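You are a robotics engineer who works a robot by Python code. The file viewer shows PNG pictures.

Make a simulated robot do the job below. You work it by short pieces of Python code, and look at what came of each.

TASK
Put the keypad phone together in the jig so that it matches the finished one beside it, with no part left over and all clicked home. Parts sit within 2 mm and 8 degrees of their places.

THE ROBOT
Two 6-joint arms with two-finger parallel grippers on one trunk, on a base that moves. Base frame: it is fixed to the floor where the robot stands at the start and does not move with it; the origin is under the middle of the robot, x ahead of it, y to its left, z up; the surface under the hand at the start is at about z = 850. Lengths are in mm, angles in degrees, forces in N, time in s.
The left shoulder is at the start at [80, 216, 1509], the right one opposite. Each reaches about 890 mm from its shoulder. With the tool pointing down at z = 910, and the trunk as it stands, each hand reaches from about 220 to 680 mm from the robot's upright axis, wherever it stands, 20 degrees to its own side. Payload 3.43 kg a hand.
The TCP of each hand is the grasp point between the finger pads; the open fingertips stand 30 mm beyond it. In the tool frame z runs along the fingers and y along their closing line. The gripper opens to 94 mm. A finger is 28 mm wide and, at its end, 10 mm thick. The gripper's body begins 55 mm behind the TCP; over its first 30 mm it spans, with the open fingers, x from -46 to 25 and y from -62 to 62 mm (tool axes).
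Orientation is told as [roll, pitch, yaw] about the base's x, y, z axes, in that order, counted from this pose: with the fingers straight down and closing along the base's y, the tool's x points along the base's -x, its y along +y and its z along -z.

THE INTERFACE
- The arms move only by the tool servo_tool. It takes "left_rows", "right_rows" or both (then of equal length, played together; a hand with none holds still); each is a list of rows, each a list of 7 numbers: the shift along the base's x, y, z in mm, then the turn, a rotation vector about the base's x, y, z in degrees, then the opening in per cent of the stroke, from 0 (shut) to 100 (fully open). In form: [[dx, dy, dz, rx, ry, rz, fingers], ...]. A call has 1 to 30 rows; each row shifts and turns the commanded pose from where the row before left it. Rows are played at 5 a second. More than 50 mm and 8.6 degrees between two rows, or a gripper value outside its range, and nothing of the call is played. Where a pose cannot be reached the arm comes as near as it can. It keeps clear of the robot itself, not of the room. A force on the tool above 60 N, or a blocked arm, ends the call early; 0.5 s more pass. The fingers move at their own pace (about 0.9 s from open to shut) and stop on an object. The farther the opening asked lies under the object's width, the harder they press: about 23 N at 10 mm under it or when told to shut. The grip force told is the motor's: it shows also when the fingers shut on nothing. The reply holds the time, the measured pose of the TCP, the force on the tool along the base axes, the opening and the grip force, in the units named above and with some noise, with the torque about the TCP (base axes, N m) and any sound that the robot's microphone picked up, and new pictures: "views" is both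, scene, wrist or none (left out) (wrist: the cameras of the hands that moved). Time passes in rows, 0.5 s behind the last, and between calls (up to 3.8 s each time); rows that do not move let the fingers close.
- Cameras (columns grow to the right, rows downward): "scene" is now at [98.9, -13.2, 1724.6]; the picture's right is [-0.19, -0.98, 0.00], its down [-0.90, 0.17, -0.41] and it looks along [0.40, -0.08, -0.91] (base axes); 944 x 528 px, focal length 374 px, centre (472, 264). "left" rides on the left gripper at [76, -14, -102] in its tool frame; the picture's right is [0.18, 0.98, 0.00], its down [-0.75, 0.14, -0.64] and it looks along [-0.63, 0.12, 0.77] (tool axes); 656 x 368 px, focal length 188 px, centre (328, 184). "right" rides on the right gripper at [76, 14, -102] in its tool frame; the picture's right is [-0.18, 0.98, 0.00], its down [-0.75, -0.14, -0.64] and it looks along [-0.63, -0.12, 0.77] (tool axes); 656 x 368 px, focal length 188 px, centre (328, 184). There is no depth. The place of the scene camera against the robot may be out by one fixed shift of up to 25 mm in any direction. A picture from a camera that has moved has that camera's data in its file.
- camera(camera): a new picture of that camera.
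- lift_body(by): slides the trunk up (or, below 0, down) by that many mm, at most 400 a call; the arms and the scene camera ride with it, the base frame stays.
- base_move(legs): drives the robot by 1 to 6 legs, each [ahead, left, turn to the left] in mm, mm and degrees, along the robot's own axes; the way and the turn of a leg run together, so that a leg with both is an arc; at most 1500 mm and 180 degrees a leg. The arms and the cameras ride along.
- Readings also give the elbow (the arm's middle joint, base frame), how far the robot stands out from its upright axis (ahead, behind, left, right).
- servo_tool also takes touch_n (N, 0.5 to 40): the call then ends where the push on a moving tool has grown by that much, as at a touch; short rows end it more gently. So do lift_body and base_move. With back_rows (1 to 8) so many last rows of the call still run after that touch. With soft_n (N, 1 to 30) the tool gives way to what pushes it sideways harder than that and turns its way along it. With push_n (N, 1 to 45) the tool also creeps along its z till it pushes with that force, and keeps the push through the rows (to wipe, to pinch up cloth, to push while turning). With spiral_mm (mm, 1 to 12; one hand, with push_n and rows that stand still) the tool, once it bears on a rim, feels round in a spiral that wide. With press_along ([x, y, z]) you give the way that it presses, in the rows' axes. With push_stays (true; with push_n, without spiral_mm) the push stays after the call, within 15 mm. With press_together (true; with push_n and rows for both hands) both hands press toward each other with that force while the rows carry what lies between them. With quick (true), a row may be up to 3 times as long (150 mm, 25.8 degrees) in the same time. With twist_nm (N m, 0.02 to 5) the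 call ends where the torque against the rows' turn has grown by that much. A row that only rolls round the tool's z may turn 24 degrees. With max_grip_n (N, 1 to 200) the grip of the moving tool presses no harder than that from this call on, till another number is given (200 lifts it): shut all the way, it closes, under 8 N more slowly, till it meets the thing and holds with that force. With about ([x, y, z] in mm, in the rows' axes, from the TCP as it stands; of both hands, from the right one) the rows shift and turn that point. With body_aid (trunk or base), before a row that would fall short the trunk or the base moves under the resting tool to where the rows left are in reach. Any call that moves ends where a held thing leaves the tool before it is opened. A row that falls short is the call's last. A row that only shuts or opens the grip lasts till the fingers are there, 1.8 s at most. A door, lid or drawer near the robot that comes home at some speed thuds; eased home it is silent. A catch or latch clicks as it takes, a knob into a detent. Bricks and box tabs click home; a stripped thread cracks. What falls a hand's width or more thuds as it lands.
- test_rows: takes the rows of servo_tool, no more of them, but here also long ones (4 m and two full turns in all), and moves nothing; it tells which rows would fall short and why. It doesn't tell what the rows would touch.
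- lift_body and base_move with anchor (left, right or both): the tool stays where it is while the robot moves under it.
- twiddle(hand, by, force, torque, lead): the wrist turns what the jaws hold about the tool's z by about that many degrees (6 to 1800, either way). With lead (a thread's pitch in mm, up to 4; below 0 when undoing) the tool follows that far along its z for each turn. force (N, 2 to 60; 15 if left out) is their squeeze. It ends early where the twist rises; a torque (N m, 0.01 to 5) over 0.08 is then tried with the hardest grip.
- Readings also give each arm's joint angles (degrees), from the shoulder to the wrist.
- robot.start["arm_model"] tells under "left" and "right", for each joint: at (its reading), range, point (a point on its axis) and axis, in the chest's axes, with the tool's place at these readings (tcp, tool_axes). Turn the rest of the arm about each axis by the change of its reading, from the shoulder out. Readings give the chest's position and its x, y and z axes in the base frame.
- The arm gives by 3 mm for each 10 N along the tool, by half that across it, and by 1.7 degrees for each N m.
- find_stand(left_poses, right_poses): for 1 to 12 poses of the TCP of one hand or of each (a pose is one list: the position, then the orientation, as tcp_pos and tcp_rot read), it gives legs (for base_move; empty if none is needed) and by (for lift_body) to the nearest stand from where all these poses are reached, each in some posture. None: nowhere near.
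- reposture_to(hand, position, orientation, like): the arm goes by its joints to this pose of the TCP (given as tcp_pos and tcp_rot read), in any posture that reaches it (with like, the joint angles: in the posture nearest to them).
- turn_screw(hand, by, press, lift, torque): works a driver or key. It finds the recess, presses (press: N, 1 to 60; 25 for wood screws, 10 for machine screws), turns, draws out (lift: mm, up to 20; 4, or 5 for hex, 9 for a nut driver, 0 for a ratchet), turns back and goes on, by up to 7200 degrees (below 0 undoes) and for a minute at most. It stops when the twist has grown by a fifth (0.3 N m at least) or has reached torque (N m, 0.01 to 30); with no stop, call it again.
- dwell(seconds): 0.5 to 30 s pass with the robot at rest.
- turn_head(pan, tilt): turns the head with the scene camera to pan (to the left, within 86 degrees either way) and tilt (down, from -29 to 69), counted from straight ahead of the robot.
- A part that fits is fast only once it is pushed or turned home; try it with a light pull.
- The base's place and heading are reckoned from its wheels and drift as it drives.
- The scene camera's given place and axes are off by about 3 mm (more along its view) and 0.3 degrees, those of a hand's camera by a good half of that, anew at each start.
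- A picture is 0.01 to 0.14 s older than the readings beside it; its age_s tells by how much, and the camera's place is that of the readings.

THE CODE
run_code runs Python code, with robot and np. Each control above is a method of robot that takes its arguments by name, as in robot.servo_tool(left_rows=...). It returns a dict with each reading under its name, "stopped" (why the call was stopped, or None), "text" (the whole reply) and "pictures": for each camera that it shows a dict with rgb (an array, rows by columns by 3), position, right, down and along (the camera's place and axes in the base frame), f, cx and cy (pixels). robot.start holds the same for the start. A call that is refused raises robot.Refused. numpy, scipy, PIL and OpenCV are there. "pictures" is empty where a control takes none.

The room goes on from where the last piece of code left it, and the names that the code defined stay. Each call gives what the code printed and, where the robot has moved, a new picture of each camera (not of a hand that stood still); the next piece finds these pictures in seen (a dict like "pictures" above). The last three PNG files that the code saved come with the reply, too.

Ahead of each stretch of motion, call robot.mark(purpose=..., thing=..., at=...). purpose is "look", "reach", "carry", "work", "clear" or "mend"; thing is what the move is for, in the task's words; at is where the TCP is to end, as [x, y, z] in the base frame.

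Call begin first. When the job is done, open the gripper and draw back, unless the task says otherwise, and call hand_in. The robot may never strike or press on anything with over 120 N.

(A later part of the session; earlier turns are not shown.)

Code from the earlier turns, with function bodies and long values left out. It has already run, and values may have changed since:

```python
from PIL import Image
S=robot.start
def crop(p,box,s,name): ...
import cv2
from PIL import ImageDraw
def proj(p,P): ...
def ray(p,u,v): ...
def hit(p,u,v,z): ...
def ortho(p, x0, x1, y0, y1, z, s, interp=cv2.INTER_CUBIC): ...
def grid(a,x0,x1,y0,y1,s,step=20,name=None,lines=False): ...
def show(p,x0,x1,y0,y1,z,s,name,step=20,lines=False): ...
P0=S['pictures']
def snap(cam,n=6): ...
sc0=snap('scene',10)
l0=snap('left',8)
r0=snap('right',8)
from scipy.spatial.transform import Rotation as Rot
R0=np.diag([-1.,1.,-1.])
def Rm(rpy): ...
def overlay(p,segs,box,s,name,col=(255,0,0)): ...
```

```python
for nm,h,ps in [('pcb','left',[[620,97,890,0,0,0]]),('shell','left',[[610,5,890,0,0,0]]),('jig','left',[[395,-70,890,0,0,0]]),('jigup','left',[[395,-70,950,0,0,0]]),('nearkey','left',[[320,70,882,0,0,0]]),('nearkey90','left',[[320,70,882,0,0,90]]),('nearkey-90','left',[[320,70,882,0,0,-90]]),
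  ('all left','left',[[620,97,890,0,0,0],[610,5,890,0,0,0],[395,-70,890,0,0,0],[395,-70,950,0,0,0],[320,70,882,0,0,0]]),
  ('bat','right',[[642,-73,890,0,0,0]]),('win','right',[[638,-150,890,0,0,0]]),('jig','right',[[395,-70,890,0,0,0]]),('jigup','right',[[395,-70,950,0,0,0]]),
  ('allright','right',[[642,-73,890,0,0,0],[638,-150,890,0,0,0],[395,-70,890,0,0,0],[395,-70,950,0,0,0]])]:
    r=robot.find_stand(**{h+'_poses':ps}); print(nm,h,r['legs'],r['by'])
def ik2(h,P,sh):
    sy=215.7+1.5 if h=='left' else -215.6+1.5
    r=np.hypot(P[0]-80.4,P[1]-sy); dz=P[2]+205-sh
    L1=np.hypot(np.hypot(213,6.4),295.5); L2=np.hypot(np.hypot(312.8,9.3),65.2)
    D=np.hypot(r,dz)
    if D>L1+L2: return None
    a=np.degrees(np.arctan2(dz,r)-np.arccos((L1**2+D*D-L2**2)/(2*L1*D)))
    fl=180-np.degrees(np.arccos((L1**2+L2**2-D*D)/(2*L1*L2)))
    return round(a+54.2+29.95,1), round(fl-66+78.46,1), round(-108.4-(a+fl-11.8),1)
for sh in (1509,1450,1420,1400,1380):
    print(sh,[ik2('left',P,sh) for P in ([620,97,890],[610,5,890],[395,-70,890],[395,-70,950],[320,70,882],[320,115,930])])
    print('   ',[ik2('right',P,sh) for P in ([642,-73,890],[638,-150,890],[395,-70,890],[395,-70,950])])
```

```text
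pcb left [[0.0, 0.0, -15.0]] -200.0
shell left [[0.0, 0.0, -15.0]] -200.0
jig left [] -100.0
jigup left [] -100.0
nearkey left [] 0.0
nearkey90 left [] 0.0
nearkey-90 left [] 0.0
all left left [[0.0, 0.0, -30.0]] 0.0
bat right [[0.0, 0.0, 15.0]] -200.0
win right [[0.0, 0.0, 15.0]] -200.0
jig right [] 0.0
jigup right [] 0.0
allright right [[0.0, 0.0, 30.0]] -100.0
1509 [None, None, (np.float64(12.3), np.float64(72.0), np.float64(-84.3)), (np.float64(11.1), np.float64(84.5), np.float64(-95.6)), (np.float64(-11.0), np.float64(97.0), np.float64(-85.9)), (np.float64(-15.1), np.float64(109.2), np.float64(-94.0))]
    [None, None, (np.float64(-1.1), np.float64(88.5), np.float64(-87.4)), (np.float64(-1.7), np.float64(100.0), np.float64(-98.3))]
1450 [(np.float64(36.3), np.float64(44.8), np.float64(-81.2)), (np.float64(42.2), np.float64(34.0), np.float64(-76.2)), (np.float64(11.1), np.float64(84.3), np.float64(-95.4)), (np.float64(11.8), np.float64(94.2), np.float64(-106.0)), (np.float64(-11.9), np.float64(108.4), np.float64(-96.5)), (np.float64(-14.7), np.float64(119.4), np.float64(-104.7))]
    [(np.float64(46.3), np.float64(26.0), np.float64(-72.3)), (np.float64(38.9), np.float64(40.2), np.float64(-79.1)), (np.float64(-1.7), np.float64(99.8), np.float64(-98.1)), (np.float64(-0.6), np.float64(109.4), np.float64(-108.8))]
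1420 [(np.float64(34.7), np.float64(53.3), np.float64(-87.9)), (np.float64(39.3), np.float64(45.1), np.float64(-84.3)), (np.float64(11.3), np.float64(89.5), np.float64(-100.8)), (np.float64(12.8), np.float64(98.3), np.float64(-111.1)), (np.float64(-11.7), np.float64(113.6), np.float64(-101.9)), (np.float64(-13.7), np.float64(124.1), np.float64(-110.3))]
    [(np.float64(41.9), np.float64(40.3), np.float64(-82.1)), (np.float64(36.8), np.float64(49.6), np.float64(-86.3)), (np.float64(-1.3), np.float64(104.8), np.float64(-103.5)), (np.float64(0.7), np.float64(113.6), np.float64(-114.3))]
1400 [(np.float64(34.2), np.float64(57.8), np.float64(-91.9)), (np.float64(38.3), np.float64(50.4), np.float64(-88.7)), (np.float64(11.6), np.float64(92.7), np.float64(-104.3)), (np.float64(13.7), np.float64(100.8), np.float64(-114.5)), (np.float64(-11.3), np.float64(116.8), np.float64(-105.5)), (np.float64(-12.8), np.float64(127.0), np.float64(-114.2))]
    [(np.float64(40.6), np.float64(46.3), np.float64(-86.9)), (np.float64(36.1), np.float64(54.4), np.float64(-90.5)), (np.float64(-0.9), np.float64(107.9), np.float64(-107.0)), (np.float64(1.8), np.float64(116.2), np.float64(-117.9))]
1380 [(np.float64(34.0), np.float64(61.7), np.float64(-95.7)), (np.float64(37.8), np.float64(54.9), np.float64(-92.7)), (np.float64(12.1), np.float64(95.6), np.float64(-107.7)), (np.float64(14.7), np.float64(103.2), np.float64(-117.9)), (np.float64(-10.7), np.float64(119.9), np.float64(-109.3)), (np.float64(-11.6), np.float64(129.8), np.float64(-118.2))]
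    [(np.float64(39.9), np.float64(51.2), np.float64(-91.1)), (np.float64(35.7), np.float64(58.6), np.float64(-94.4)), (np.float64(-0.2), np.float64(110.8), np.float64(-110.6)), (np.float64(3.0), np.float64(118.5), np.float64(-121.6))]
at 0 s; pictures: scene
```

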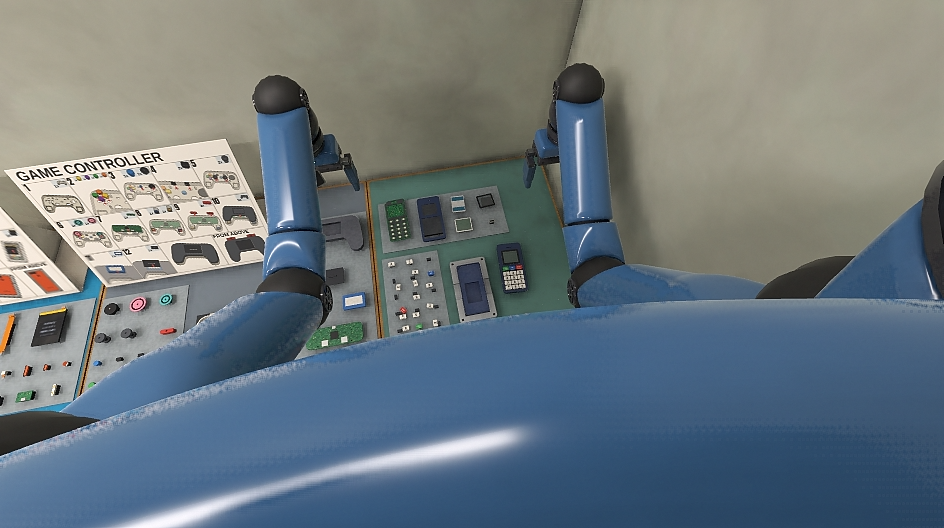

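```python
LOG=[]; PICS={}
cmd={h:{'p':np.array(S[h+'_tcp_pos'],float),'R':Rot.identity(),'g':100.} for h in ('left','right')}
def RZ(a): return Rot.from_euler('z',a,degrees=True)
def pct(w): return float(np.clip(w/94.*100,0,100))
def brief(r,hs=('left','right')):
    s='t=%.1f stop=%s'%(r['t'],r['stopped'])
    for h in hs:
        s+='\n %s p=%s r=%s F=%s T=%s w=%s gf=%s'%(h,r[h+'_tcp_pos'],r[h+'_tcp_rot'],r[h+'_force'],r[h+'_wrist_torque'],r[h+'_gripper_width'],r[h+'_finger_force'])
    known=('t:','left_','right_','trunk travel','robot x','stands out','chest','head pan')
    ex=[l for l in r['text'].split('\n') if not l.startswith(known)]
    s+='\n chest %s | %s'%(r['chest position'],' / '.join(ex))
    print(s)
def path(h,wps,vmax=32.,wmax=7.,n=None):
    # wps: list of (pos, Rotation or None, opening mm or None); eased path through the waypoints with rounded corners
    c=cmd[h]; P=[c['p']]; Q=[c['R']]; G=[c['g']]
    for p,q,g in wps:
        P.append(np.array(p,float)); Q.append(Q[-1] if q is None else q); G.append(G[-1] if g is None else pct(g))
    P=np.array(P); rv=np.array([(q*Q[0].inv()).as_rotvec(degrees=True) for q in Q])
    seg=np.maximum(np.maximum(np.linalg.norm(np.diff(P,axis=0),axis=1)/vmax,np.linalg.norm(np.diff(rv,axis=0),axis=1)/wmax),0.3)
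    s=np.r_[0,np.cumsum(seg)]
    if n is None: n=int(np.ceil(s[-1]+1.5))
    w=np.minimum(np.minimum(np.arange(1,n+1),np.arange(n,0,-1))/2.5,1); u=np.cumsum(w)/w.sum()*s[-1]
    def ev(t): 
        return np.array([np.interp(t,s,a) for a in list(P.T)+list(rv.T)+[G]]).T
    rad=np.minimum(0.6,np.minimum(u,s[-1]-u))
    V=np.mean([ev(u+k*rad) for k in np.linspace(-1,1,7)],0)
    rows=[];p0=c['p'];q0=c['R']
    for v in V:
        q=Rot.from_rotvec(v[3:6],degrees=True)*Q[0]
        rows.append([float(a) for a in list(v[:3]-p0)+list((q*q0.inv()).as_rotvec(degrees=True))+[min(100,max(0,v[6]))]]); p0=v[:3];q0=q
    return rows
def play(quiet=False,**kw):
    r=robot.servo_tool(**kw); LOG.append((kw,{k:v for k,v in r.items() if k!='pictures'}))
    hs=[h for h in ('left','right') if kw.get(h+'_rows')]
    for h in hs:
        for row in kw[h+'_rows']:
            cmd[h]['p']=cmd[h]['p']+np.array(row[:3]); cmd[h]['R']=Rot.from_rotvec(row[3:6],degrees=True)*cmd[h]['R']; cmd[h]['g']=row[6]
        if r['stopped'] or kw.get('push_n'): cmd[h]['p']=np.array(r[h+'_tcp_pos'],float)
    if not quiet: brief(r,hs)
    global last; last=r
    return r
def go(h,wps,vmax=32.,wmax=7.,still=0,**kw):
    rows=path(h,wps,vmax,wmax); rows+=[[0,0,0,0,0,0,rows[-1][6]]]*still
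    return play(**{h+'_rows':rows},**kw)
def go2(wl,wr,vmax=32.,**kw):
    n=max(len(path('left',wl,vmax)),len(path('right',wr,vmax)))
    return play(left_rows=path('left',wl,n=n),right_rows=path('right',wr,n=n),**kw)
def keep(name,cam,n=6):
    p=snap(cam,n); p.pop('raw'); p.pop('reply'); p['cam']=cam; p['read']={k:v for k,v in last.items() if k!='pictures'}
    if cam!='scene': p['cmd']=dict(cmd[cam])
    PICS[name]=p; return p
last=S
for nm,p,c in (('l0',l0,'left'),('r0',r0,'right'),('sc0',sc0,'scene')):
    p['cam']=c; p['read']={k:v for k,v in S.items() if k!='pictures'}; PICS[nm]=p
robot.mark(purpose='reach',thing='battery',at=[637,-71,935])
r=robot.lift_body(by=-85); brief(r); last=r
for h in cmd: cmd[h]['p']=cmd[h]['p']+[0,0,-85]
rows=path('right',[([630,-75,935],RZ(-3),52)])
print(robot.test_rows(right_rows=rows)['text'])
r=play(right_rows=rows)
p=keep('r1','right'); print(p['position'],p['right'],p['down'],p['along'])
keep('l1','left'); keep('sc1','scene')
show(p,540,720,-200,60,862,5,'a.png')
```

```text
t=1.6 stop=None
 left p=[605.2, 200.4, 988.5] r=[0.0, 0.0, 0.1] F=[-0.2, 0.5, -0.6] T=[-0.01, 0.01, -0.03] w=94.3 gf=0.0
 right p=[543.2, -264.6, 987.8] r=[0.0, 0.1, 0.0] F=[0.1, 0.2, -0.1] T=[0.01, 0.02, -0.01] w=94.2 gf=0.0
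 chest [-0.1, -0.2, 1424.3] | 
every row is in reach
t=4.7 stop=None
 right p=[630.5, -75.6, 934.8] r=[0.1, 0.2, -3.0] F=[-0.3, 0.5, 0.2] T=[-0.02, 0.02, 0.0] w=51.7 gf=0.0
 chest [-0.1, -0.2, 1424.3] | right joints allow a turn about the tool's z of: [150.0, -190.0]
[ 556.8  -56.9 1036.8] [0.2344 0.9721 0.0025] [ 0.7483 -0.182   0.6378] [ 0.6205 -0.1476 -0.7702]
at 5 s; pictures: scene, right, left, a.png
```

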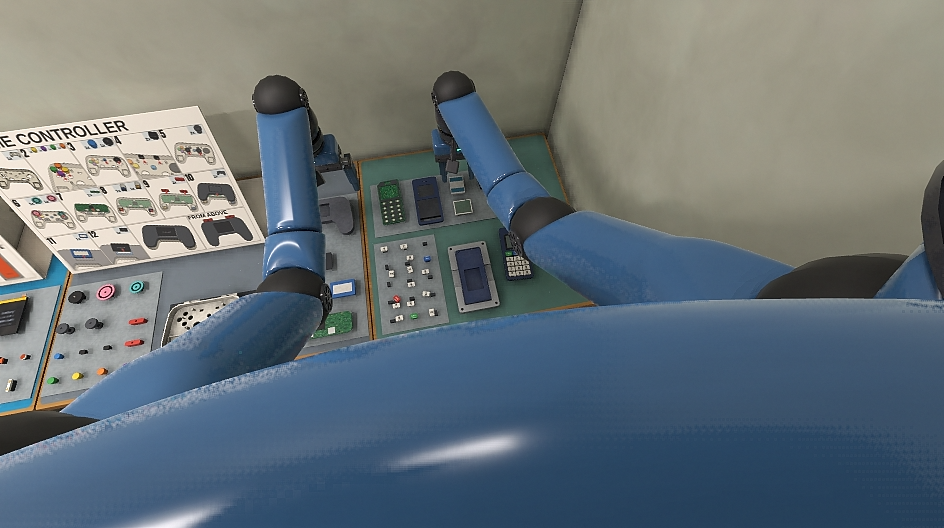

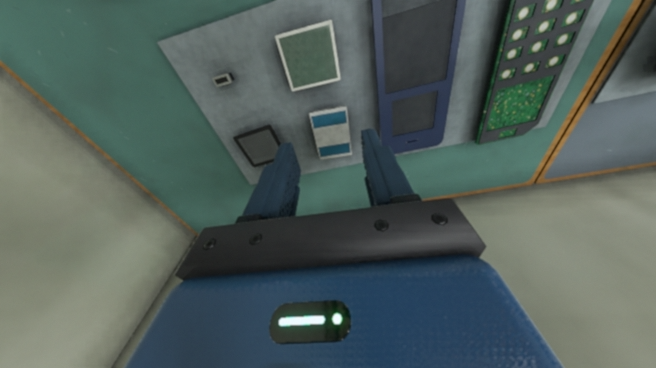

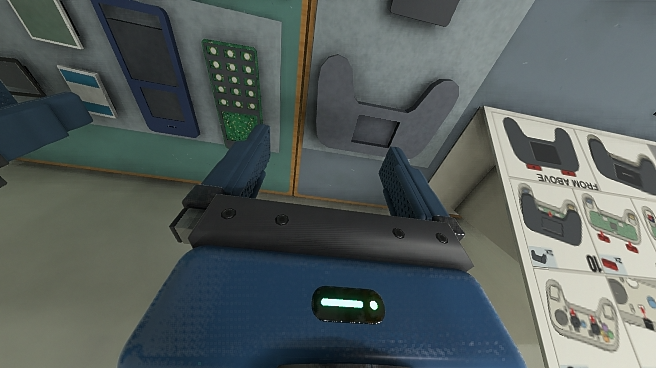

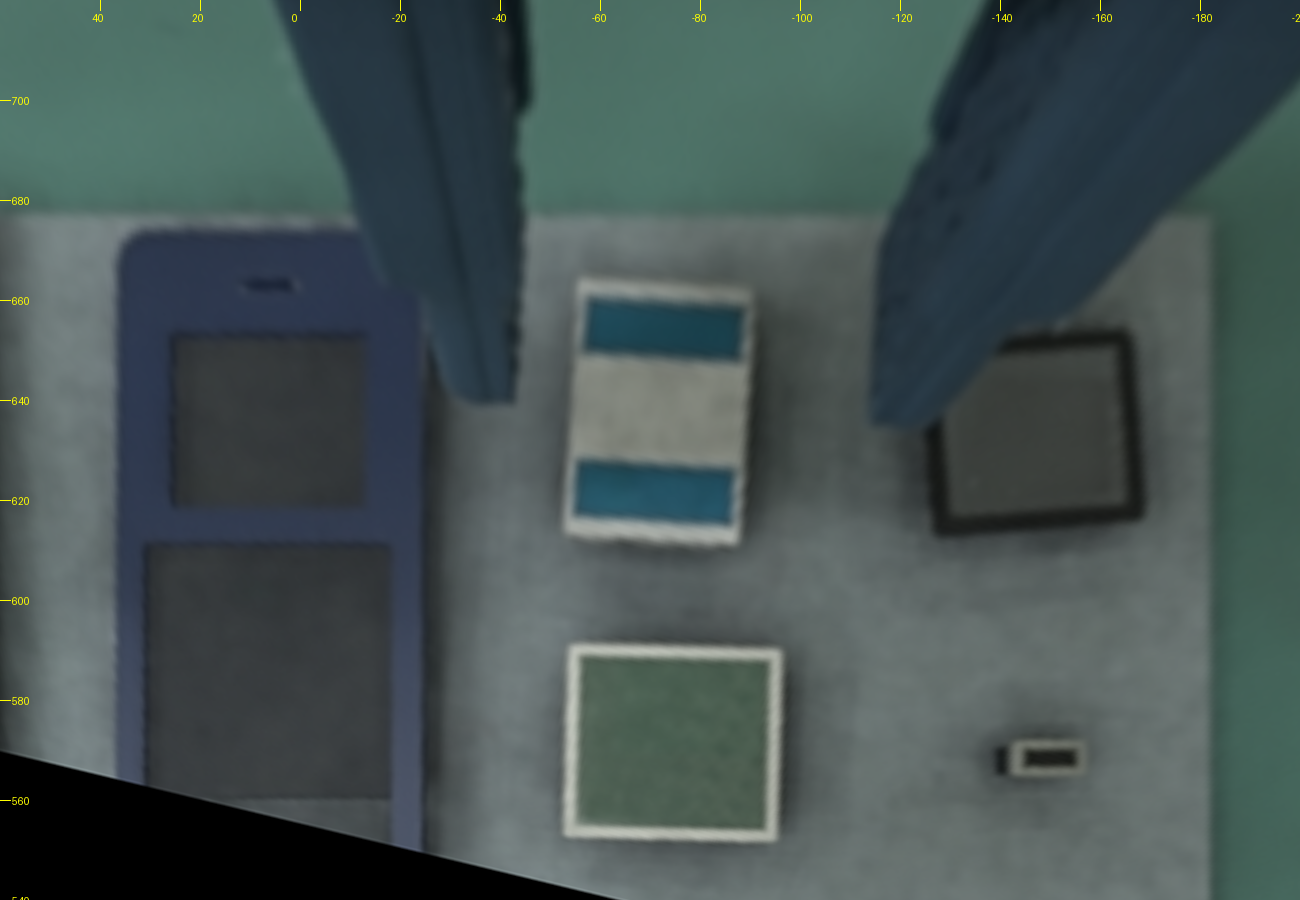

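```python
from scipy.ndimage import map_coordinates, gaussian_filter1d, gaussian_filter
from scipy.optimize import least_squares
CAL={'left':np.zeros(6),'right':np.zeros(6),'scene':np.array([0,0,0,0,0,0.])}
SCSHIFT=np.array([-21.,7,0])
def corr(p,cal=None,shift=None,dp=None):
    c=CAL[p['cam']] if cal is None else cal
    A=np.stack([p['right'],p['down'],p['along']],1); U,_,Vt=np.linalg.svd(A); A=U@Vt
    pos=p['position']+A@c[:3]; A=A@Rot.from_rotvec(c[3:6],degrees=True).as_matrix()
    if p['cam']=='scene': pos=pos+(SCSHIFT if shift is None else shift)
    if dp is None: dp=p.get('dp')
    if dp is not None:
        pos=pos+dp[:3]; A=Rot.from_rotvec(dp[3:6],degrees=True).as_matrix()@A
    q=dict(p); q.update(position=pos,right=A[:,0],down=A[:,1],along=A[:,2]); return q
def C(n): return corr(PICS[n])
def rectpts(x,y,z,yaw,lx,ly):
    c,s=np.cos(np.radians(yaw)),np.sin(np.radians(yaw))
    return np.array([[x+c*a*lx/2-s*b*ly/2,y+s*a*lx/2+c*b*ly/2,z] for a,b in ((1,1),(1,-1),(-1,-1),(-1,1))])
def findedge(p,A,B,w,rng=2.5,t0=.15,t1=.85,nseg=2,minc=4):
    # w: colour weights; finds the steepest rise of w.rgb going to the left-hand normal side (outward for rectpts order)
    img=np.asarray(p['rgb'],float)@np.asarray(w,float); out=[]
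    A=np.array(A,float);B=np.array(B,float); d=B-A; n3=np.array([-d[1],d[0],0]); n3/=np.linalg.norm(n3)
    for k in range(nseg):
        ts=np.linspace(t0+(t1-t0)*k/nseg,t0+(t1-t0)*(k+1)/nseg,15)
        uv=proj(p,A+ts[:,None]*d); t=uv[-1]-uv[0]; t/=np.linalg.norm(t); n=np.array([-t[1],t[0]])
        if (proj(p,A+ts[7]*d+n3)-uv[7])@n<0: n=-n
        if uv[:,0].min()<3 or uv[:,1].min()<3 or uv[:,0].max()>img.shape[1]-3 or uv[:,1].max()>img.shape[0]-3: continue
        s=np.arange(-rng-1,rng+1.01,.1); q=uv[:,None,:]+s[None,:,None]*n-0.5
        pr=map_coordinates(img,[q[...,1],q[...,0]],order=1,mode='nearest').mean(0)
        g=gaussian_filter1d(pr,4,order=1,mode='nearest')*10; m=np.abs(s)<=rng
        i=np.argmax(np.where(m,g,-1e9))
        if g[i]<minc or abs(s[i])>rng-.15: continue
        a=i
        while a>0 and g[a-1]>.6*g[i]: a-=1
        b=i
        while b<len(s)-1 and g[b+1]>.6*g[i]: b+=1
        ww=g[a:b+1]-.6*g[i]; out.append(uv[7]+n*(s[a:b+1]@ww/ww.sum()))
    return out
def linedist(p,A,B,uv):
    a,b=proj(p,np.array([A,B])); t=(b-a)/np.linalg.norm(b-a); return (uv-a)@np.array([-t[1],t[0]])
LUM=np.array([1,1,1])/3.
OBJ={'disp':dict(v=np.array([571.3,-74.6,862,-1.3,34,37.]),w=LUM),
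     'bs1':dict(v=np.array([654.5,-73,862,-3.5,11.5,31.]),w=np.array([1,0,0.])),
     'bs2':dict(v=np.array([621.8,-71,862,-3.5,11.5,31.]),w=np.array([1,0,0.])),
     'mat':dict(v=np.array([609,-22.5,851,0,150,333.]),w=np.array([-1,1,0.]))}
def drawobjs(n,names,box,s,name):
    p=C(n); segs=[]
    for k in names:
        q=rectpts(*OBJ[k]['v']); segs.append(np.vstack([q,q[:1]]))
    return overlay(p,segs,box,s,name)
def stack(ims,name,horiz=False):
    W=sum(i.width for i in ims) if horiz else max(i.width for i in ims); H=max(i.height for i in ims) if horiz else sum(i.height for i in ims)
    o=Image.new('RGB',(W,H)); k=0
    for i in ims:
        o.paste(i,(k,0) if horiz else (0,k)); k+=i.width if horiz else i.height
    o.save(name)
nm=list(OBJ)
stack([drawobjs('l0',nm,(30,0,330,140),4,None),drawobjs('l1',nm,(0,0,300,160),4,None)],'a.png')
stack([drawobjs('r0',nm,(350,0,650,170),4,None),drawobjs('r1',nm,(140,0,560,200),3,None)],'b.png')
stack([drawobjs('sc0',nm,(370,175,520,265),6,None),drawobjs('sc1',nm,(360,160,510,250),6,None)],'c.png')
```

```text
at 5 s; pictures: a.png, b.png, c.png
```

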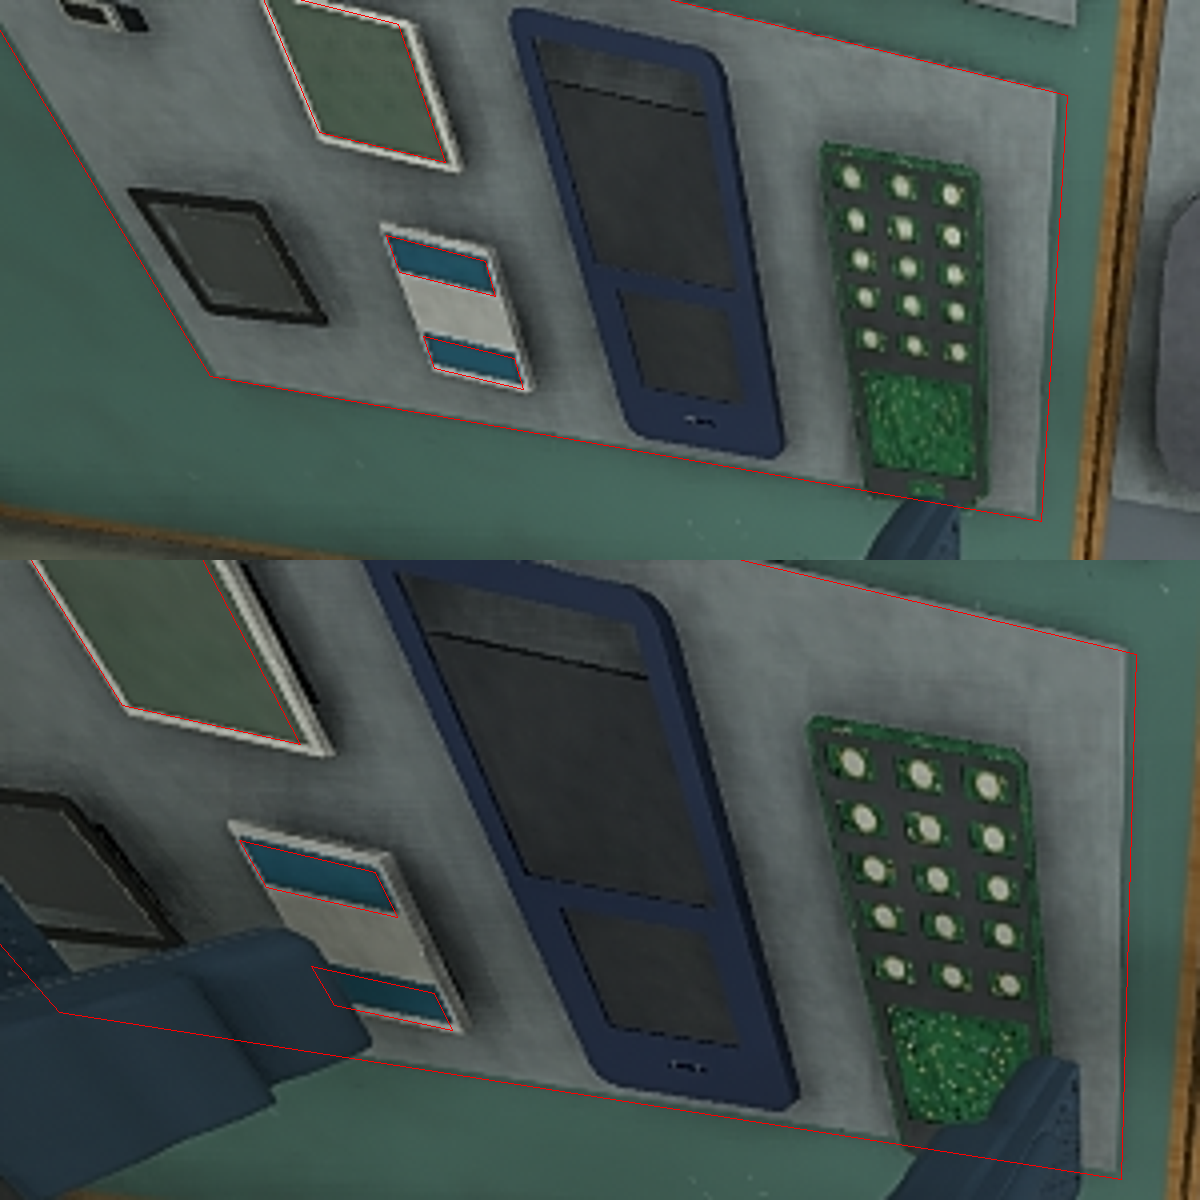

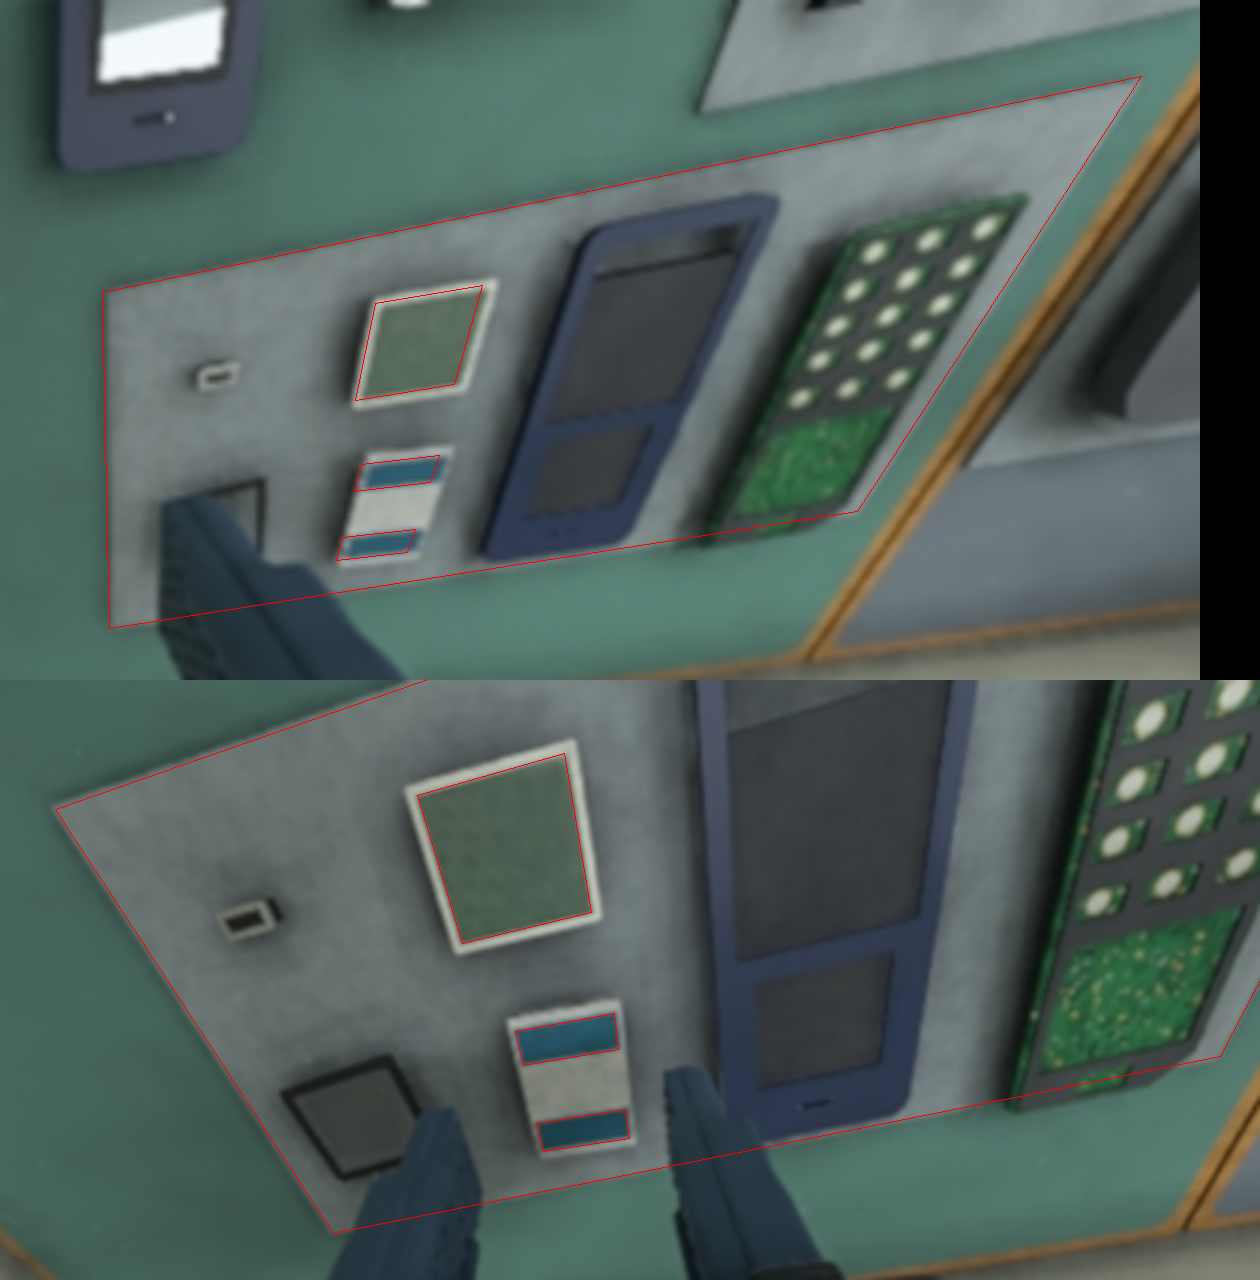

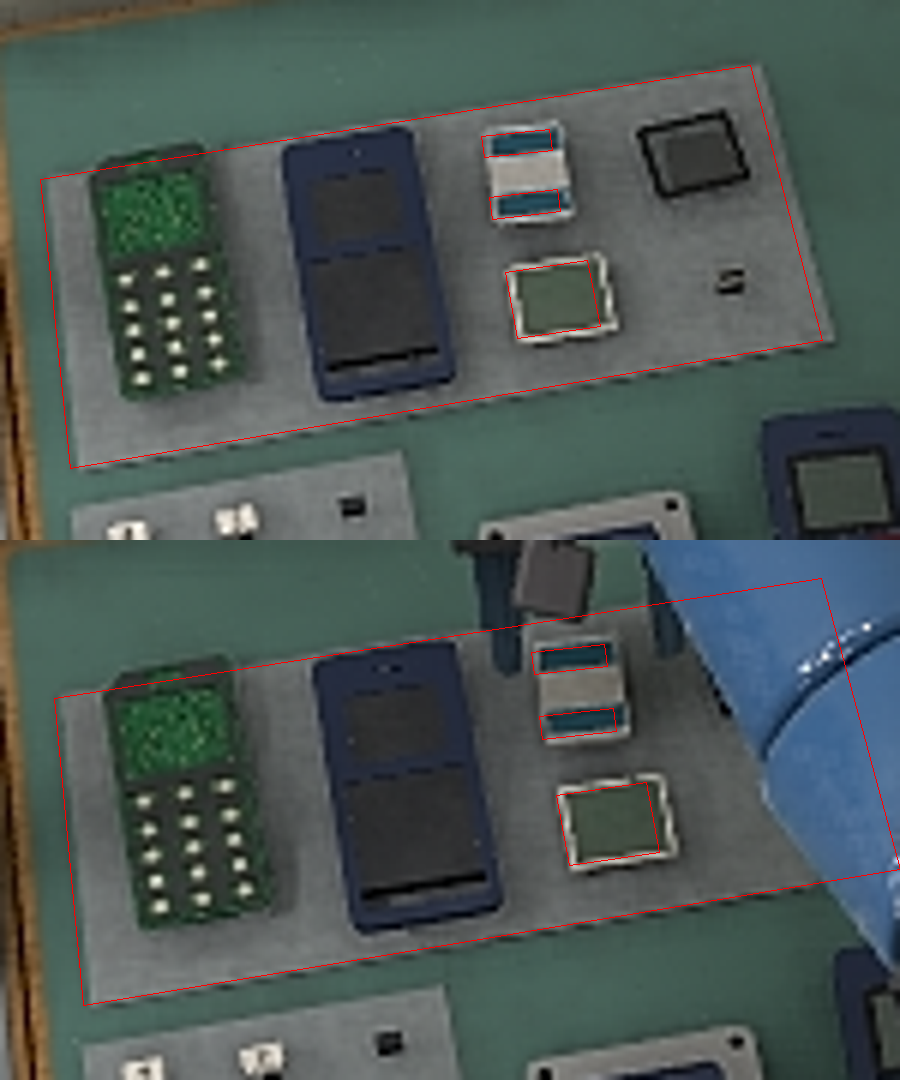

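```python
SCSHIFT=np.array([-21.5,11.5,0])
def blob(p,uv,r=3.2,w=LUM,it=3):
    img=np.asarray(p['rgb'],float)@np.asarray(w); uv=np.array(uv,float)
    if not(4<uv[0]<img.shape[1]-4 and 4<uv[1]<img.shape[0]-4): return None
    g=np.arange(-r,r+.01,.25); dx,dy=np.meshgrid(g,g); m=dx*dx+dy*dy<=r*r
    for i in range(it+2):
        v=map_coordinates(img,[uv[1]+dy[m]-.5,uv[0]+dx[m]-.5],order=1,mode='nearest')
        lo,hi=np.percentile(v,15),v.max(); ww=np.clip(v-(lo+.45*(hi-lo)),0,.35*(hi-lo))
        uv=uv+np.array([dx[m]@ww,dy[m]@ww])/ww.sum()
    return uv
stack([show(C('l1'),540,690,55,135,866,6,None,10),show(C('r1'),540,690,55,135,866,6,None,10),show(C('l0'),540,690,55,135,866,6,None,10),show(C('sc1'),540,690,55,135,866,6,None,10)],'a.png',True)
def camtool(p):
    h=p['cam']; T=np.array(p['read'][h+'_tcp_pos']);R=Rm(p['read'][h+'_tcp_rot'])
    return R.T@(p['position']-T), R.T@np.stack([p['right'],p['down'],p['along']],1)
for n in ('l0','l1','r0','r1'):
    a,b=camtool(PICS[n]); print(n,a.round(2),b.T.round(4).tolist())
crop(PICS['l1'],(180,110,480,250),5,'b.png') if False else None
def cropf(p,box,s,name=None):
    im=Image.fromarray(np.clip(p['rgb'],0,255).astype(np.uint8)).crop(box); im=im.resize((im.width*s,im.height*s),Image.BICUBIC)
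    if name: im.save(name)
    return im
cropf(PICS['l1'],(180,110,480,250),5,'b.png'); cropf(PICS['r1'],(180,110,480,250),5,'c.png')
```

```text
l0 [  76.32  -13.97 -103.2 ] [[0.1824, 0.9832, 0.0013], [-0.7538, 0.1407, -0.6419], [-0.6313, 0.116, 0.7668]]
l1 [  77.53  -14.36 -103.4 ] [[0.182, 0.9833, 0.0003], [-0.7548, 0.1399, -0.6407], [-0.6301, 0.1165, 0.7677]]
r0 [  74.68   15.   -101.57] [[-0.1831, 0.9831, -0.0011], [-0.752, -0.1408, -0.644], [-0.6333, -0.117, 0.765]]
r1 [  74.93   14.99 -101.71] [[-0.1832, 0.983, -0.0014], [-0.7546, -0.1415, -0.6407], [-0.6301, -0.1163, 0.7678]]
at 5 s; pictures: a.png, b.png, c.png
```

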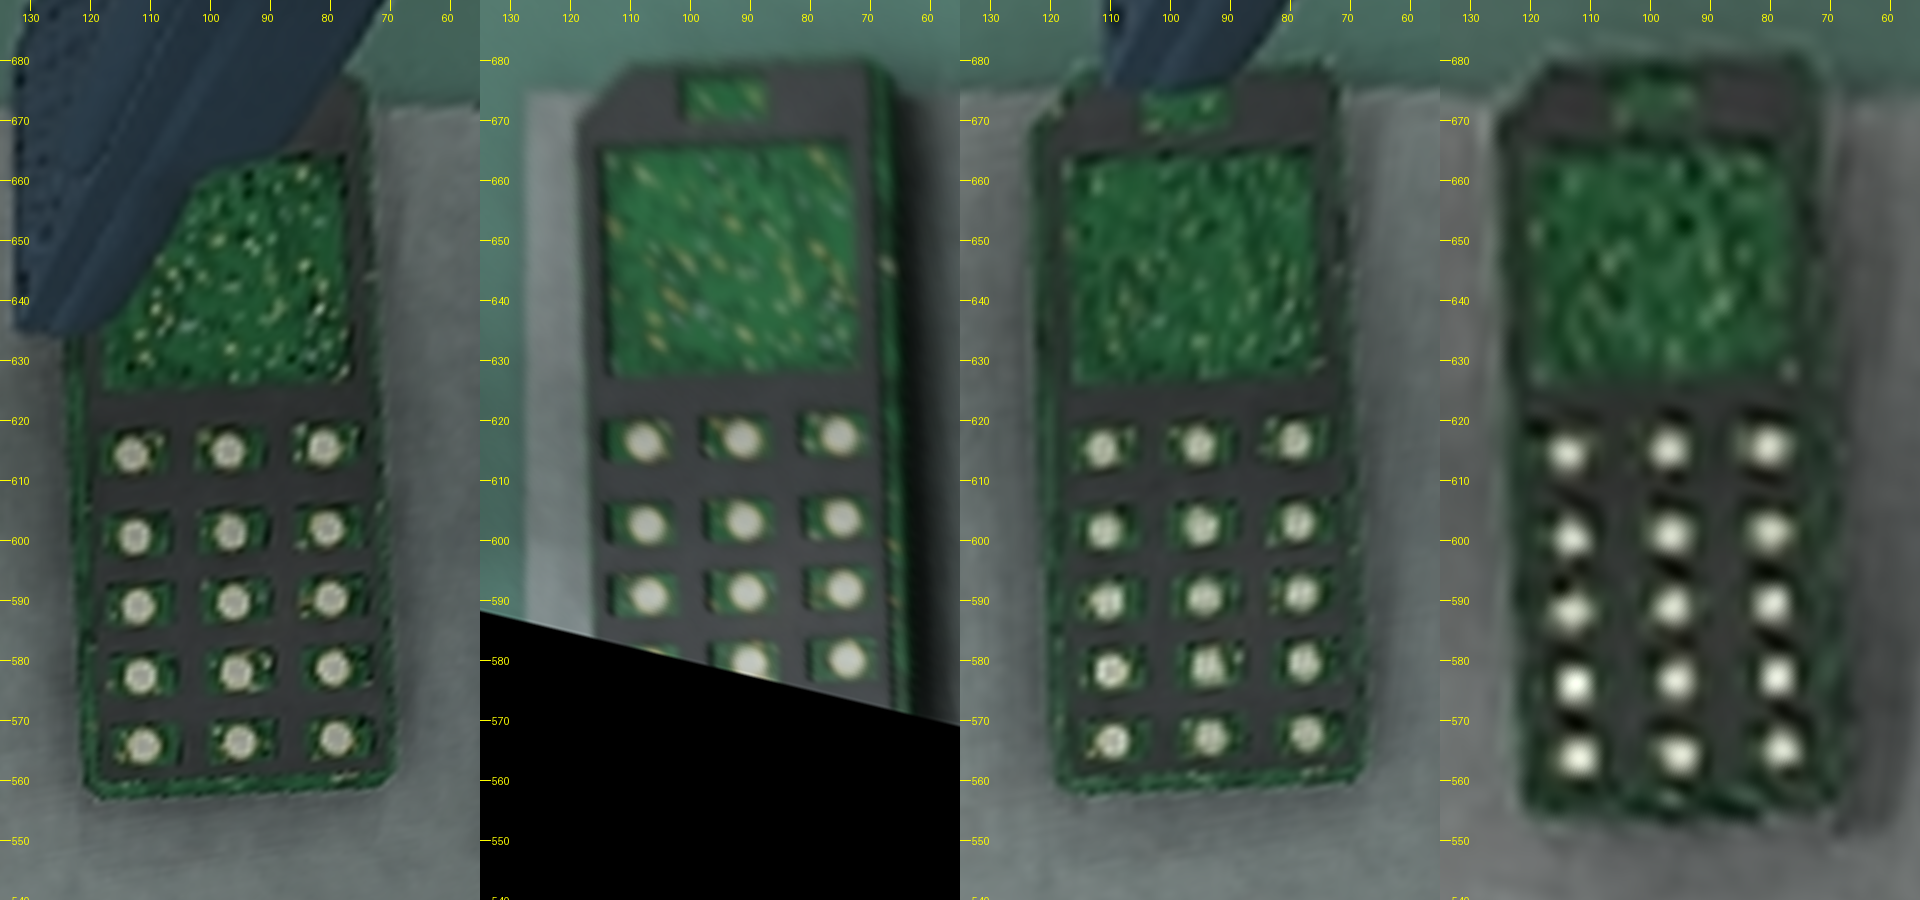

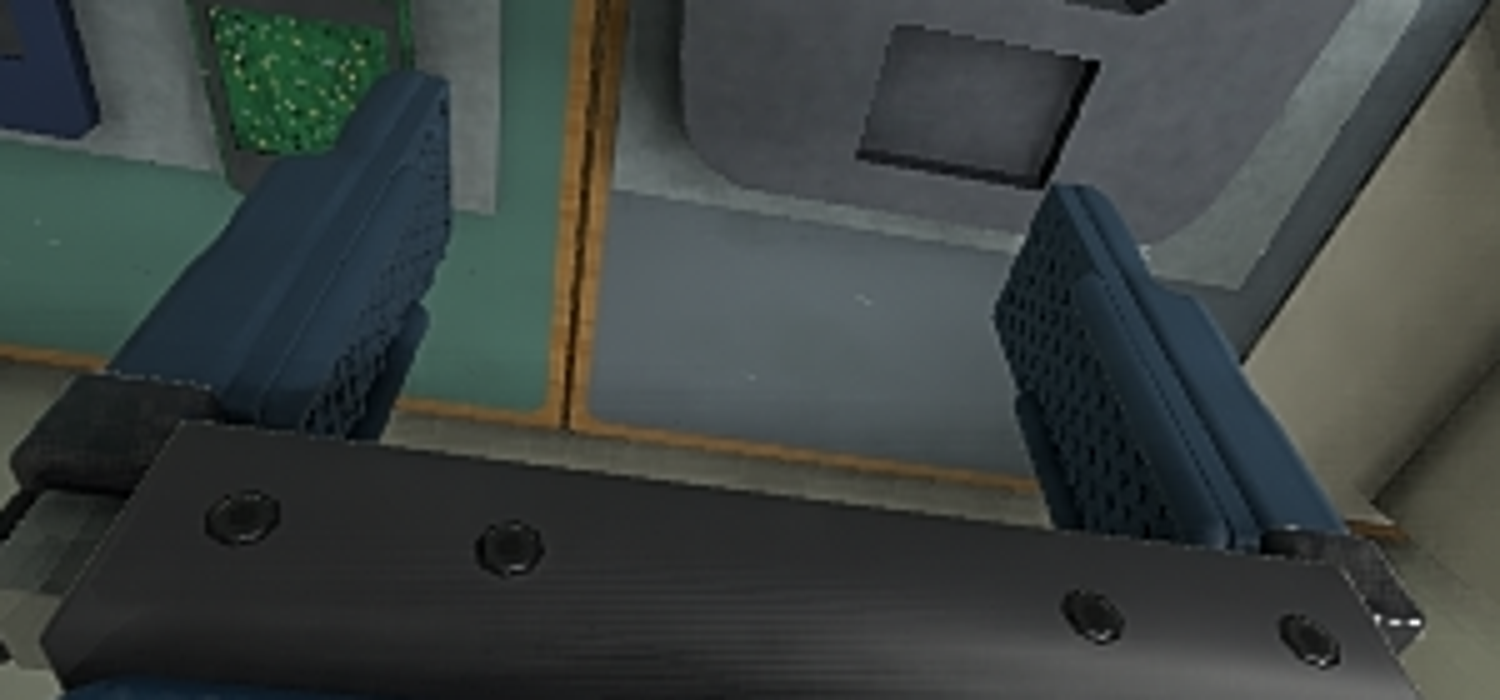

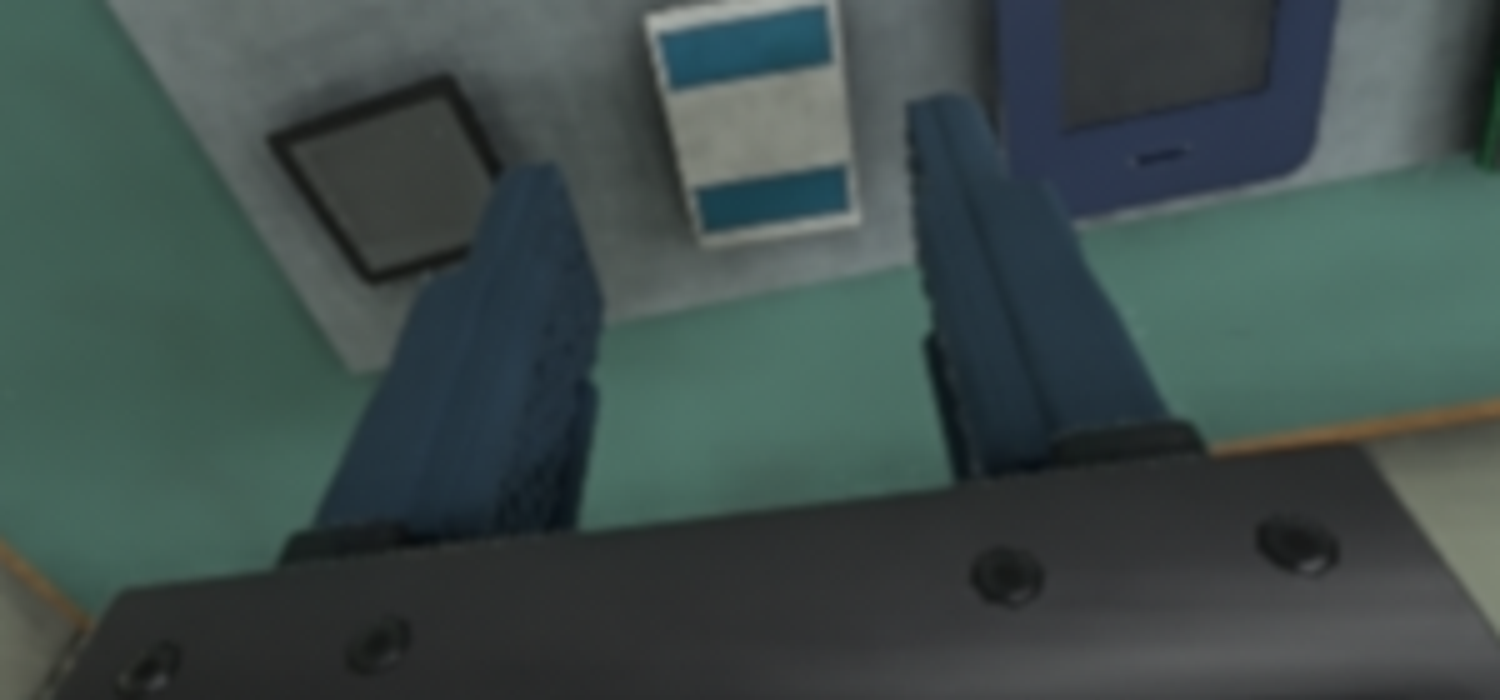

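```python
ROWX=np.array([49.3,35.4,23.6,11.8,0])
def domes(v):
    x,y,z,yaw,py,p1,p2=v; rx=np.array([3*p1+p2,3*p1,2*p1,p1,0]); c,s=np.cos(np.radians(yaw)),np.sin(np.radians(yaw))
    return np.array([[x+c*a-s*b,y+s*a+c*b,z] for a in rx for b in (py,0,-py)])
PT={'domes':dict(v=np.array([567,93.5,864,2.2,16,11.8,13.8]),f=domes)}
EOBS=[];POBS=[]
def obs_rect(n,k,edges=(0,1,2,3),**kw):
    p=C(n); q=rectpts(*OBJ[k]['v'])
    EOBS[:]=[o for o in EOBS if not(o[0]==n and o[1]==k)]
    for e in edges:
        for uv in findedge(p,q[e],q[(e+1)%4],OBJ[k]['w'],**kw): EOBS.append((n,k,e,uv))
def obs_pts(n,k,idx=None,r=3.2,w=LUM):
    p=C(n); Q=PT[k]['f'](PT[k]['v']); POBS[:]=[o for o in POBS if not(o[0]==n and o[1]==k)]
    for i in (range(len(Q)) if idx is None else idx):
        uv=blob(p,proj(p,Q[i]),r,w)
        if uv is not None: POBS.append((n,k,i,uv))
for n,r in (('l0',3),('l1',4),('r0',3.5),('r1',5.5),('sc0',2.2),('sc1',2.4)): obs_pts(n,'domes',r=r)
for n in ('l0','r0','r1'):
    for k in ('disp','bs1','bs2'): obs_rect(n,k,rng=2)
obs_rect('l1','bs1',rng=2); obs_rect('l1','disp',(0,1,3),rng=2,t0=.1,t1=.5)
for n in ('l0','r0','sc0'): obs_rect(n,'mat',(1,2,3),nseg=4,minc=2)
obs_rect('l1','mat',(2,3),nseg=4,minc=2);obs_rect('r1','mat',(1,2),nseg=4,minc=2);obs_rect('sc1','mat',(3,),nseg=4,minc=2)
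# fixed marks on the grippers: (picture, pixel, tool point as function of shared values)
def px(x,y): return np.array([180+x/5,110+y/5])
FOBS=[('l1',px(243,517),('s',-1,1)),('l1',px(510,547),('s',-1,0)),('l1',px(1092,615),('s',1,0)),('l1',px(1309,640),('s',1,1)),
      ('r1',px(149,670),('s',-1,1)),('r1',px(379,644),('s',-1,0)),('r1',px(1007,576),('s',1,0)),('r1',px(1298,545),('s',1,1)),
      ('l1',px(447,77),('f',-1,1)),('l1',px(450,238),('f',-1,-1)),('l1',px(1057,182),('f',1,1)),('l1',px(993,316),('f',1,-1)),
      ('r1',px(555,162),('f',-1,1)),('r1',px(606,300),('f',-1,-1)),('r1',px(906,102),('f',1,1))]
GR=np.array([25,-57,15.,28,13.7,0.])
MNT={'left':np.array([76.5,-14.1,-102.8]),'right':np.array([75.2,14.7,-101.7])}
MNTA={h:np.mean([camtool(PICS[n])[1] for n in PICS if PICS[n]['cam']==h],0) for h in MNT}
def toolcam(h,cal=None):
    A=MNTA[h]; return corr(dict(cam=h,position=MNT[h],right=A[:,0],down=A[:,1],along=A[:,2],f=187.5,cx=328.,cy=184.),cal)
def BA(verbose=True,sp=.35,sa=.06):
    global SCSHIFT,GR
    names=sorted({o[0] for o in EOBS+POBS}); ok=sorted({o[1] for o in EOBS}); pk=sorted({o[1] for o in POBS})
    blocks=[CAL['left'],CAL['right'],CAL['scene'],SCSHIFT,GR]+[PICS[n].get('dp',np.zeros(6)) for n in names]+[OBJ[k]['v'] for k in ok]+[PT[k]['v'] for k in pk]
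    cut=np.cumsum([len(b) for b in blocks])[:-1]; x0=np.concatenate(blocks)
    eg={};pg={}
    for n,k,e,uv in EOBS: eg.setdefault((n,k,e),[]).append(uv)
    for n,k,i,uv in POBS: pg.setdefault((n,k),[]).append((i,uv))
    def res(x,split=False):
        b=np.split(x,cut); cal=dict(zip(('left','right','scene'),b)); N=len(names)
        dp=dict(zip(names,b[5:5+N])); ov=dict(zip(ok,b[5+N:])); pv=dict(zip(pk,b[5+N+len(ok):]))
        cam={n:corr(PICS[n],cal[PICS[n]['cam']],b[3],dp[n]) for n in names}; R={}
        RP={k:rectpts(*ov[k]) for k in ok}; PP={k:PT[k]['f'](pv[k]) for k in pk}
        for (n,k,e),uv in eg.items(): R.setdefault((n,k),[]).append(linedist(cam[n],RP[k][e],RP[k][(e+1)%4],np.array(uv))/OBJ[k].get('s',.25))
        for (n,k),l in pg.items(): R.setdefault((n,k),[]).append((proj(cam[n],PP[k][[i for i,_ in l]])-np.array([u for _,u in l])).ravel()/PT[k].get('s',.25))
        g=b[4]; tc={h:toolcam(h,cal[h]) for h in MNT}
        for n,uv,(t,sg,j) in FOBS:
            h=PICS[n]['cam']; w=PICS[n]['read'][h+'_gripper_width']
            P=[g[0],sg*g[2+j],g[1]] if t=='s' else [j*g[4],sg*(w/2+g[5]),30]
            R.setdefault((n,'grip'+t),[]).append((proj(tc[h],P)-uv)/(.4 if t=='s' else .35))
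        pr=[cal['left']/[1.6,1.6,2.5,.18,.18,.18],cal['right']/[1.6,1.6,2.5,.18,.18,.18],cal['scene']/[.1,.1,.1,.3,.3,.3],b[3]/20,[(g[4]-13.8)/.4,g[5]/.3]]+[dp[n]/([sp]*3+[sa]*3) for n in names]
        for k in ok:
            if 'prior' in OBJ[k]: pr.append((ov[k]-OBJ[k]['prior'][0])/OBJ[k]['prior'][1])
        for k in pk:
            if 'prior' in PT[k]: pr.append((pv[k]-PT[k]['prior'][0])/PT[k]['prior'][1])
        if split: return {k:np.concatenate(v) for k,v in R.items()}
        return np.concatenate([a for v in R.values() for a in v]+pr)
    s=least_squares(res,x0,loss='soft_l1',f_scale=1.5,max_nfev=30); b=np.split(s.x,cut); sd=np.split(np.sqrt(np.diag(np.linalg.pinv(s.jac.T@s.jac))),cut); N=len(names)
    CAL['left'],CAL['right'],CAL['scene'],SCSHIFT,GR=b[:5]
    for n,d in zip(names,b[5:]): PICS[n]['dp']=d
    for k,v in zip(ok,b[5+N:]): OBJ[k]['v']=v
    for k,v in zip(pk,b[5+N+len(ok):]): PT[k]['v']=v
    if verbose:
        for nm,v,e in zip(['calL','calR','calS','shift','grip']+names+ok+pk,b,sd): print(nm,v.round(2),'+-',e.round(2) if nm not in names else '')
        print({k:(len(v),round(float(np.sqrt((v**2).mean())),1)) for k,v in res(s.x,True).items()})
np.set_printoptions(suppress=True,linewidth=160)
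BA()
```

```text
calL [-0.74  0.53 -1.   -0.07 -0.12  0.08] +- [0.24 0.36 1.09 0.11 0.08 0.07]
calR [-1.1  -0.57  2.13  0.02 -0.04 -0.24] +- [0.21 0.34 1.09 0.1  0.07 0.07]
calS [-0.    0.    0.   -0.13 -0.02 -0.15] +- [0.1  0.1  0.1  0.27 0.22 0.15]
shift [-10.08   6.96 -13.85] +- [3.92 3.82 2.98]
grip [ 23.46 -62.06  21.44  39.11  13.67   0.46] +- [0.67 0.89 0.27 0.48 0.19 0.29]
l0 [-0.16  0.35  0.35 -0.01  0.03  0.  ] +- 
l1 [ 0.23 -0.79 -0.14 -0.01 -0.03 -0.02] +- 
r0 [ 0.03  0.02  0.08 -0.02 -0.01  0.01] +- 
r1 [-0.08  0.12 -0.26  0.03  0.01  0.  ] +- 
sc0 [ 0.01 -0.    0.   -0.   -0.    0.  ] +- 
sc1 [-0.02  0.   -0.01  0.    0.01  0.  ] +- 
bs1 [652.51 -73.81 863.02  -3.62  11.22  30.6 ] +- [0.72 0.32 1.14 1.03 0.21 0.22]
bs2 [620.52 -71.94 863.13  -3.49  11.25  30.71] +- [0.7  0.31 1.16 0.96 0.19 0.22]
disp [571.6  -75.85 862.16  -1.49  33.49  37.37] +- [0.66 0.3  1.14 0.49 0.16 0.19]
mat [683.31 -25.29 850.29   0.12 300.84 331.13] +- [0.52 0.35 1.15 0.12 0.26 0.5 ]
domes [567.71  90.46 860.45   2.21  16.5   11.97  14.  ] +- [0.65 0.33 1.13 0.12 0.05 0.04 0.09]
{('l0', 'disp'): (6, 0.7), ('l0', 'bs1'): (8, 0.5), ('l0', 'bs2'): (8, 0.7), ('r0', 'disp'): (8, 1.7), ('r0', 'bs1'): (6, 1.1), ('r0', 'bs2'): (5, 1.0), ('r1', 'disp'): (8, 0.3), ('r1', 'bs1'): (8, 0.4), ('r1', 'bs2'): (8, 0.2), ('l1', 'bs1'): (6, 0.7), ('l1', 'disp'): (4, 0.4), ('l0', 'mat'): (7, 0.3), ('r0', 'mat'): (12, 0.3), ('sc0', 'mat'): (12, 0.2), ('l1', 'mat'): (4, 0.2), ('r1', 'mat'): (4, 0.2), ('sc1', 'mat'): (4, 0.3), ('l0', 'domes'): (30, 0.2), ('l1', 'domes'): (30, 0.2), ('r0', 'domes'): (30, 0.2), ('r1', 'domes'): (20, 0.2), ('sc0', 'domes'): (30, 0.2), ('sc1', 'domes'): (30, 0.2), ('l1', 'grips'): (8, 0.2), ('r1', 'grips'): (8, 0.3), ('l1', 'gripf'): (8, 1.0), ('r1', 'gripf'): (6, 1.2)}
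at 5 s; pictures: none, as the robot has not moved
```

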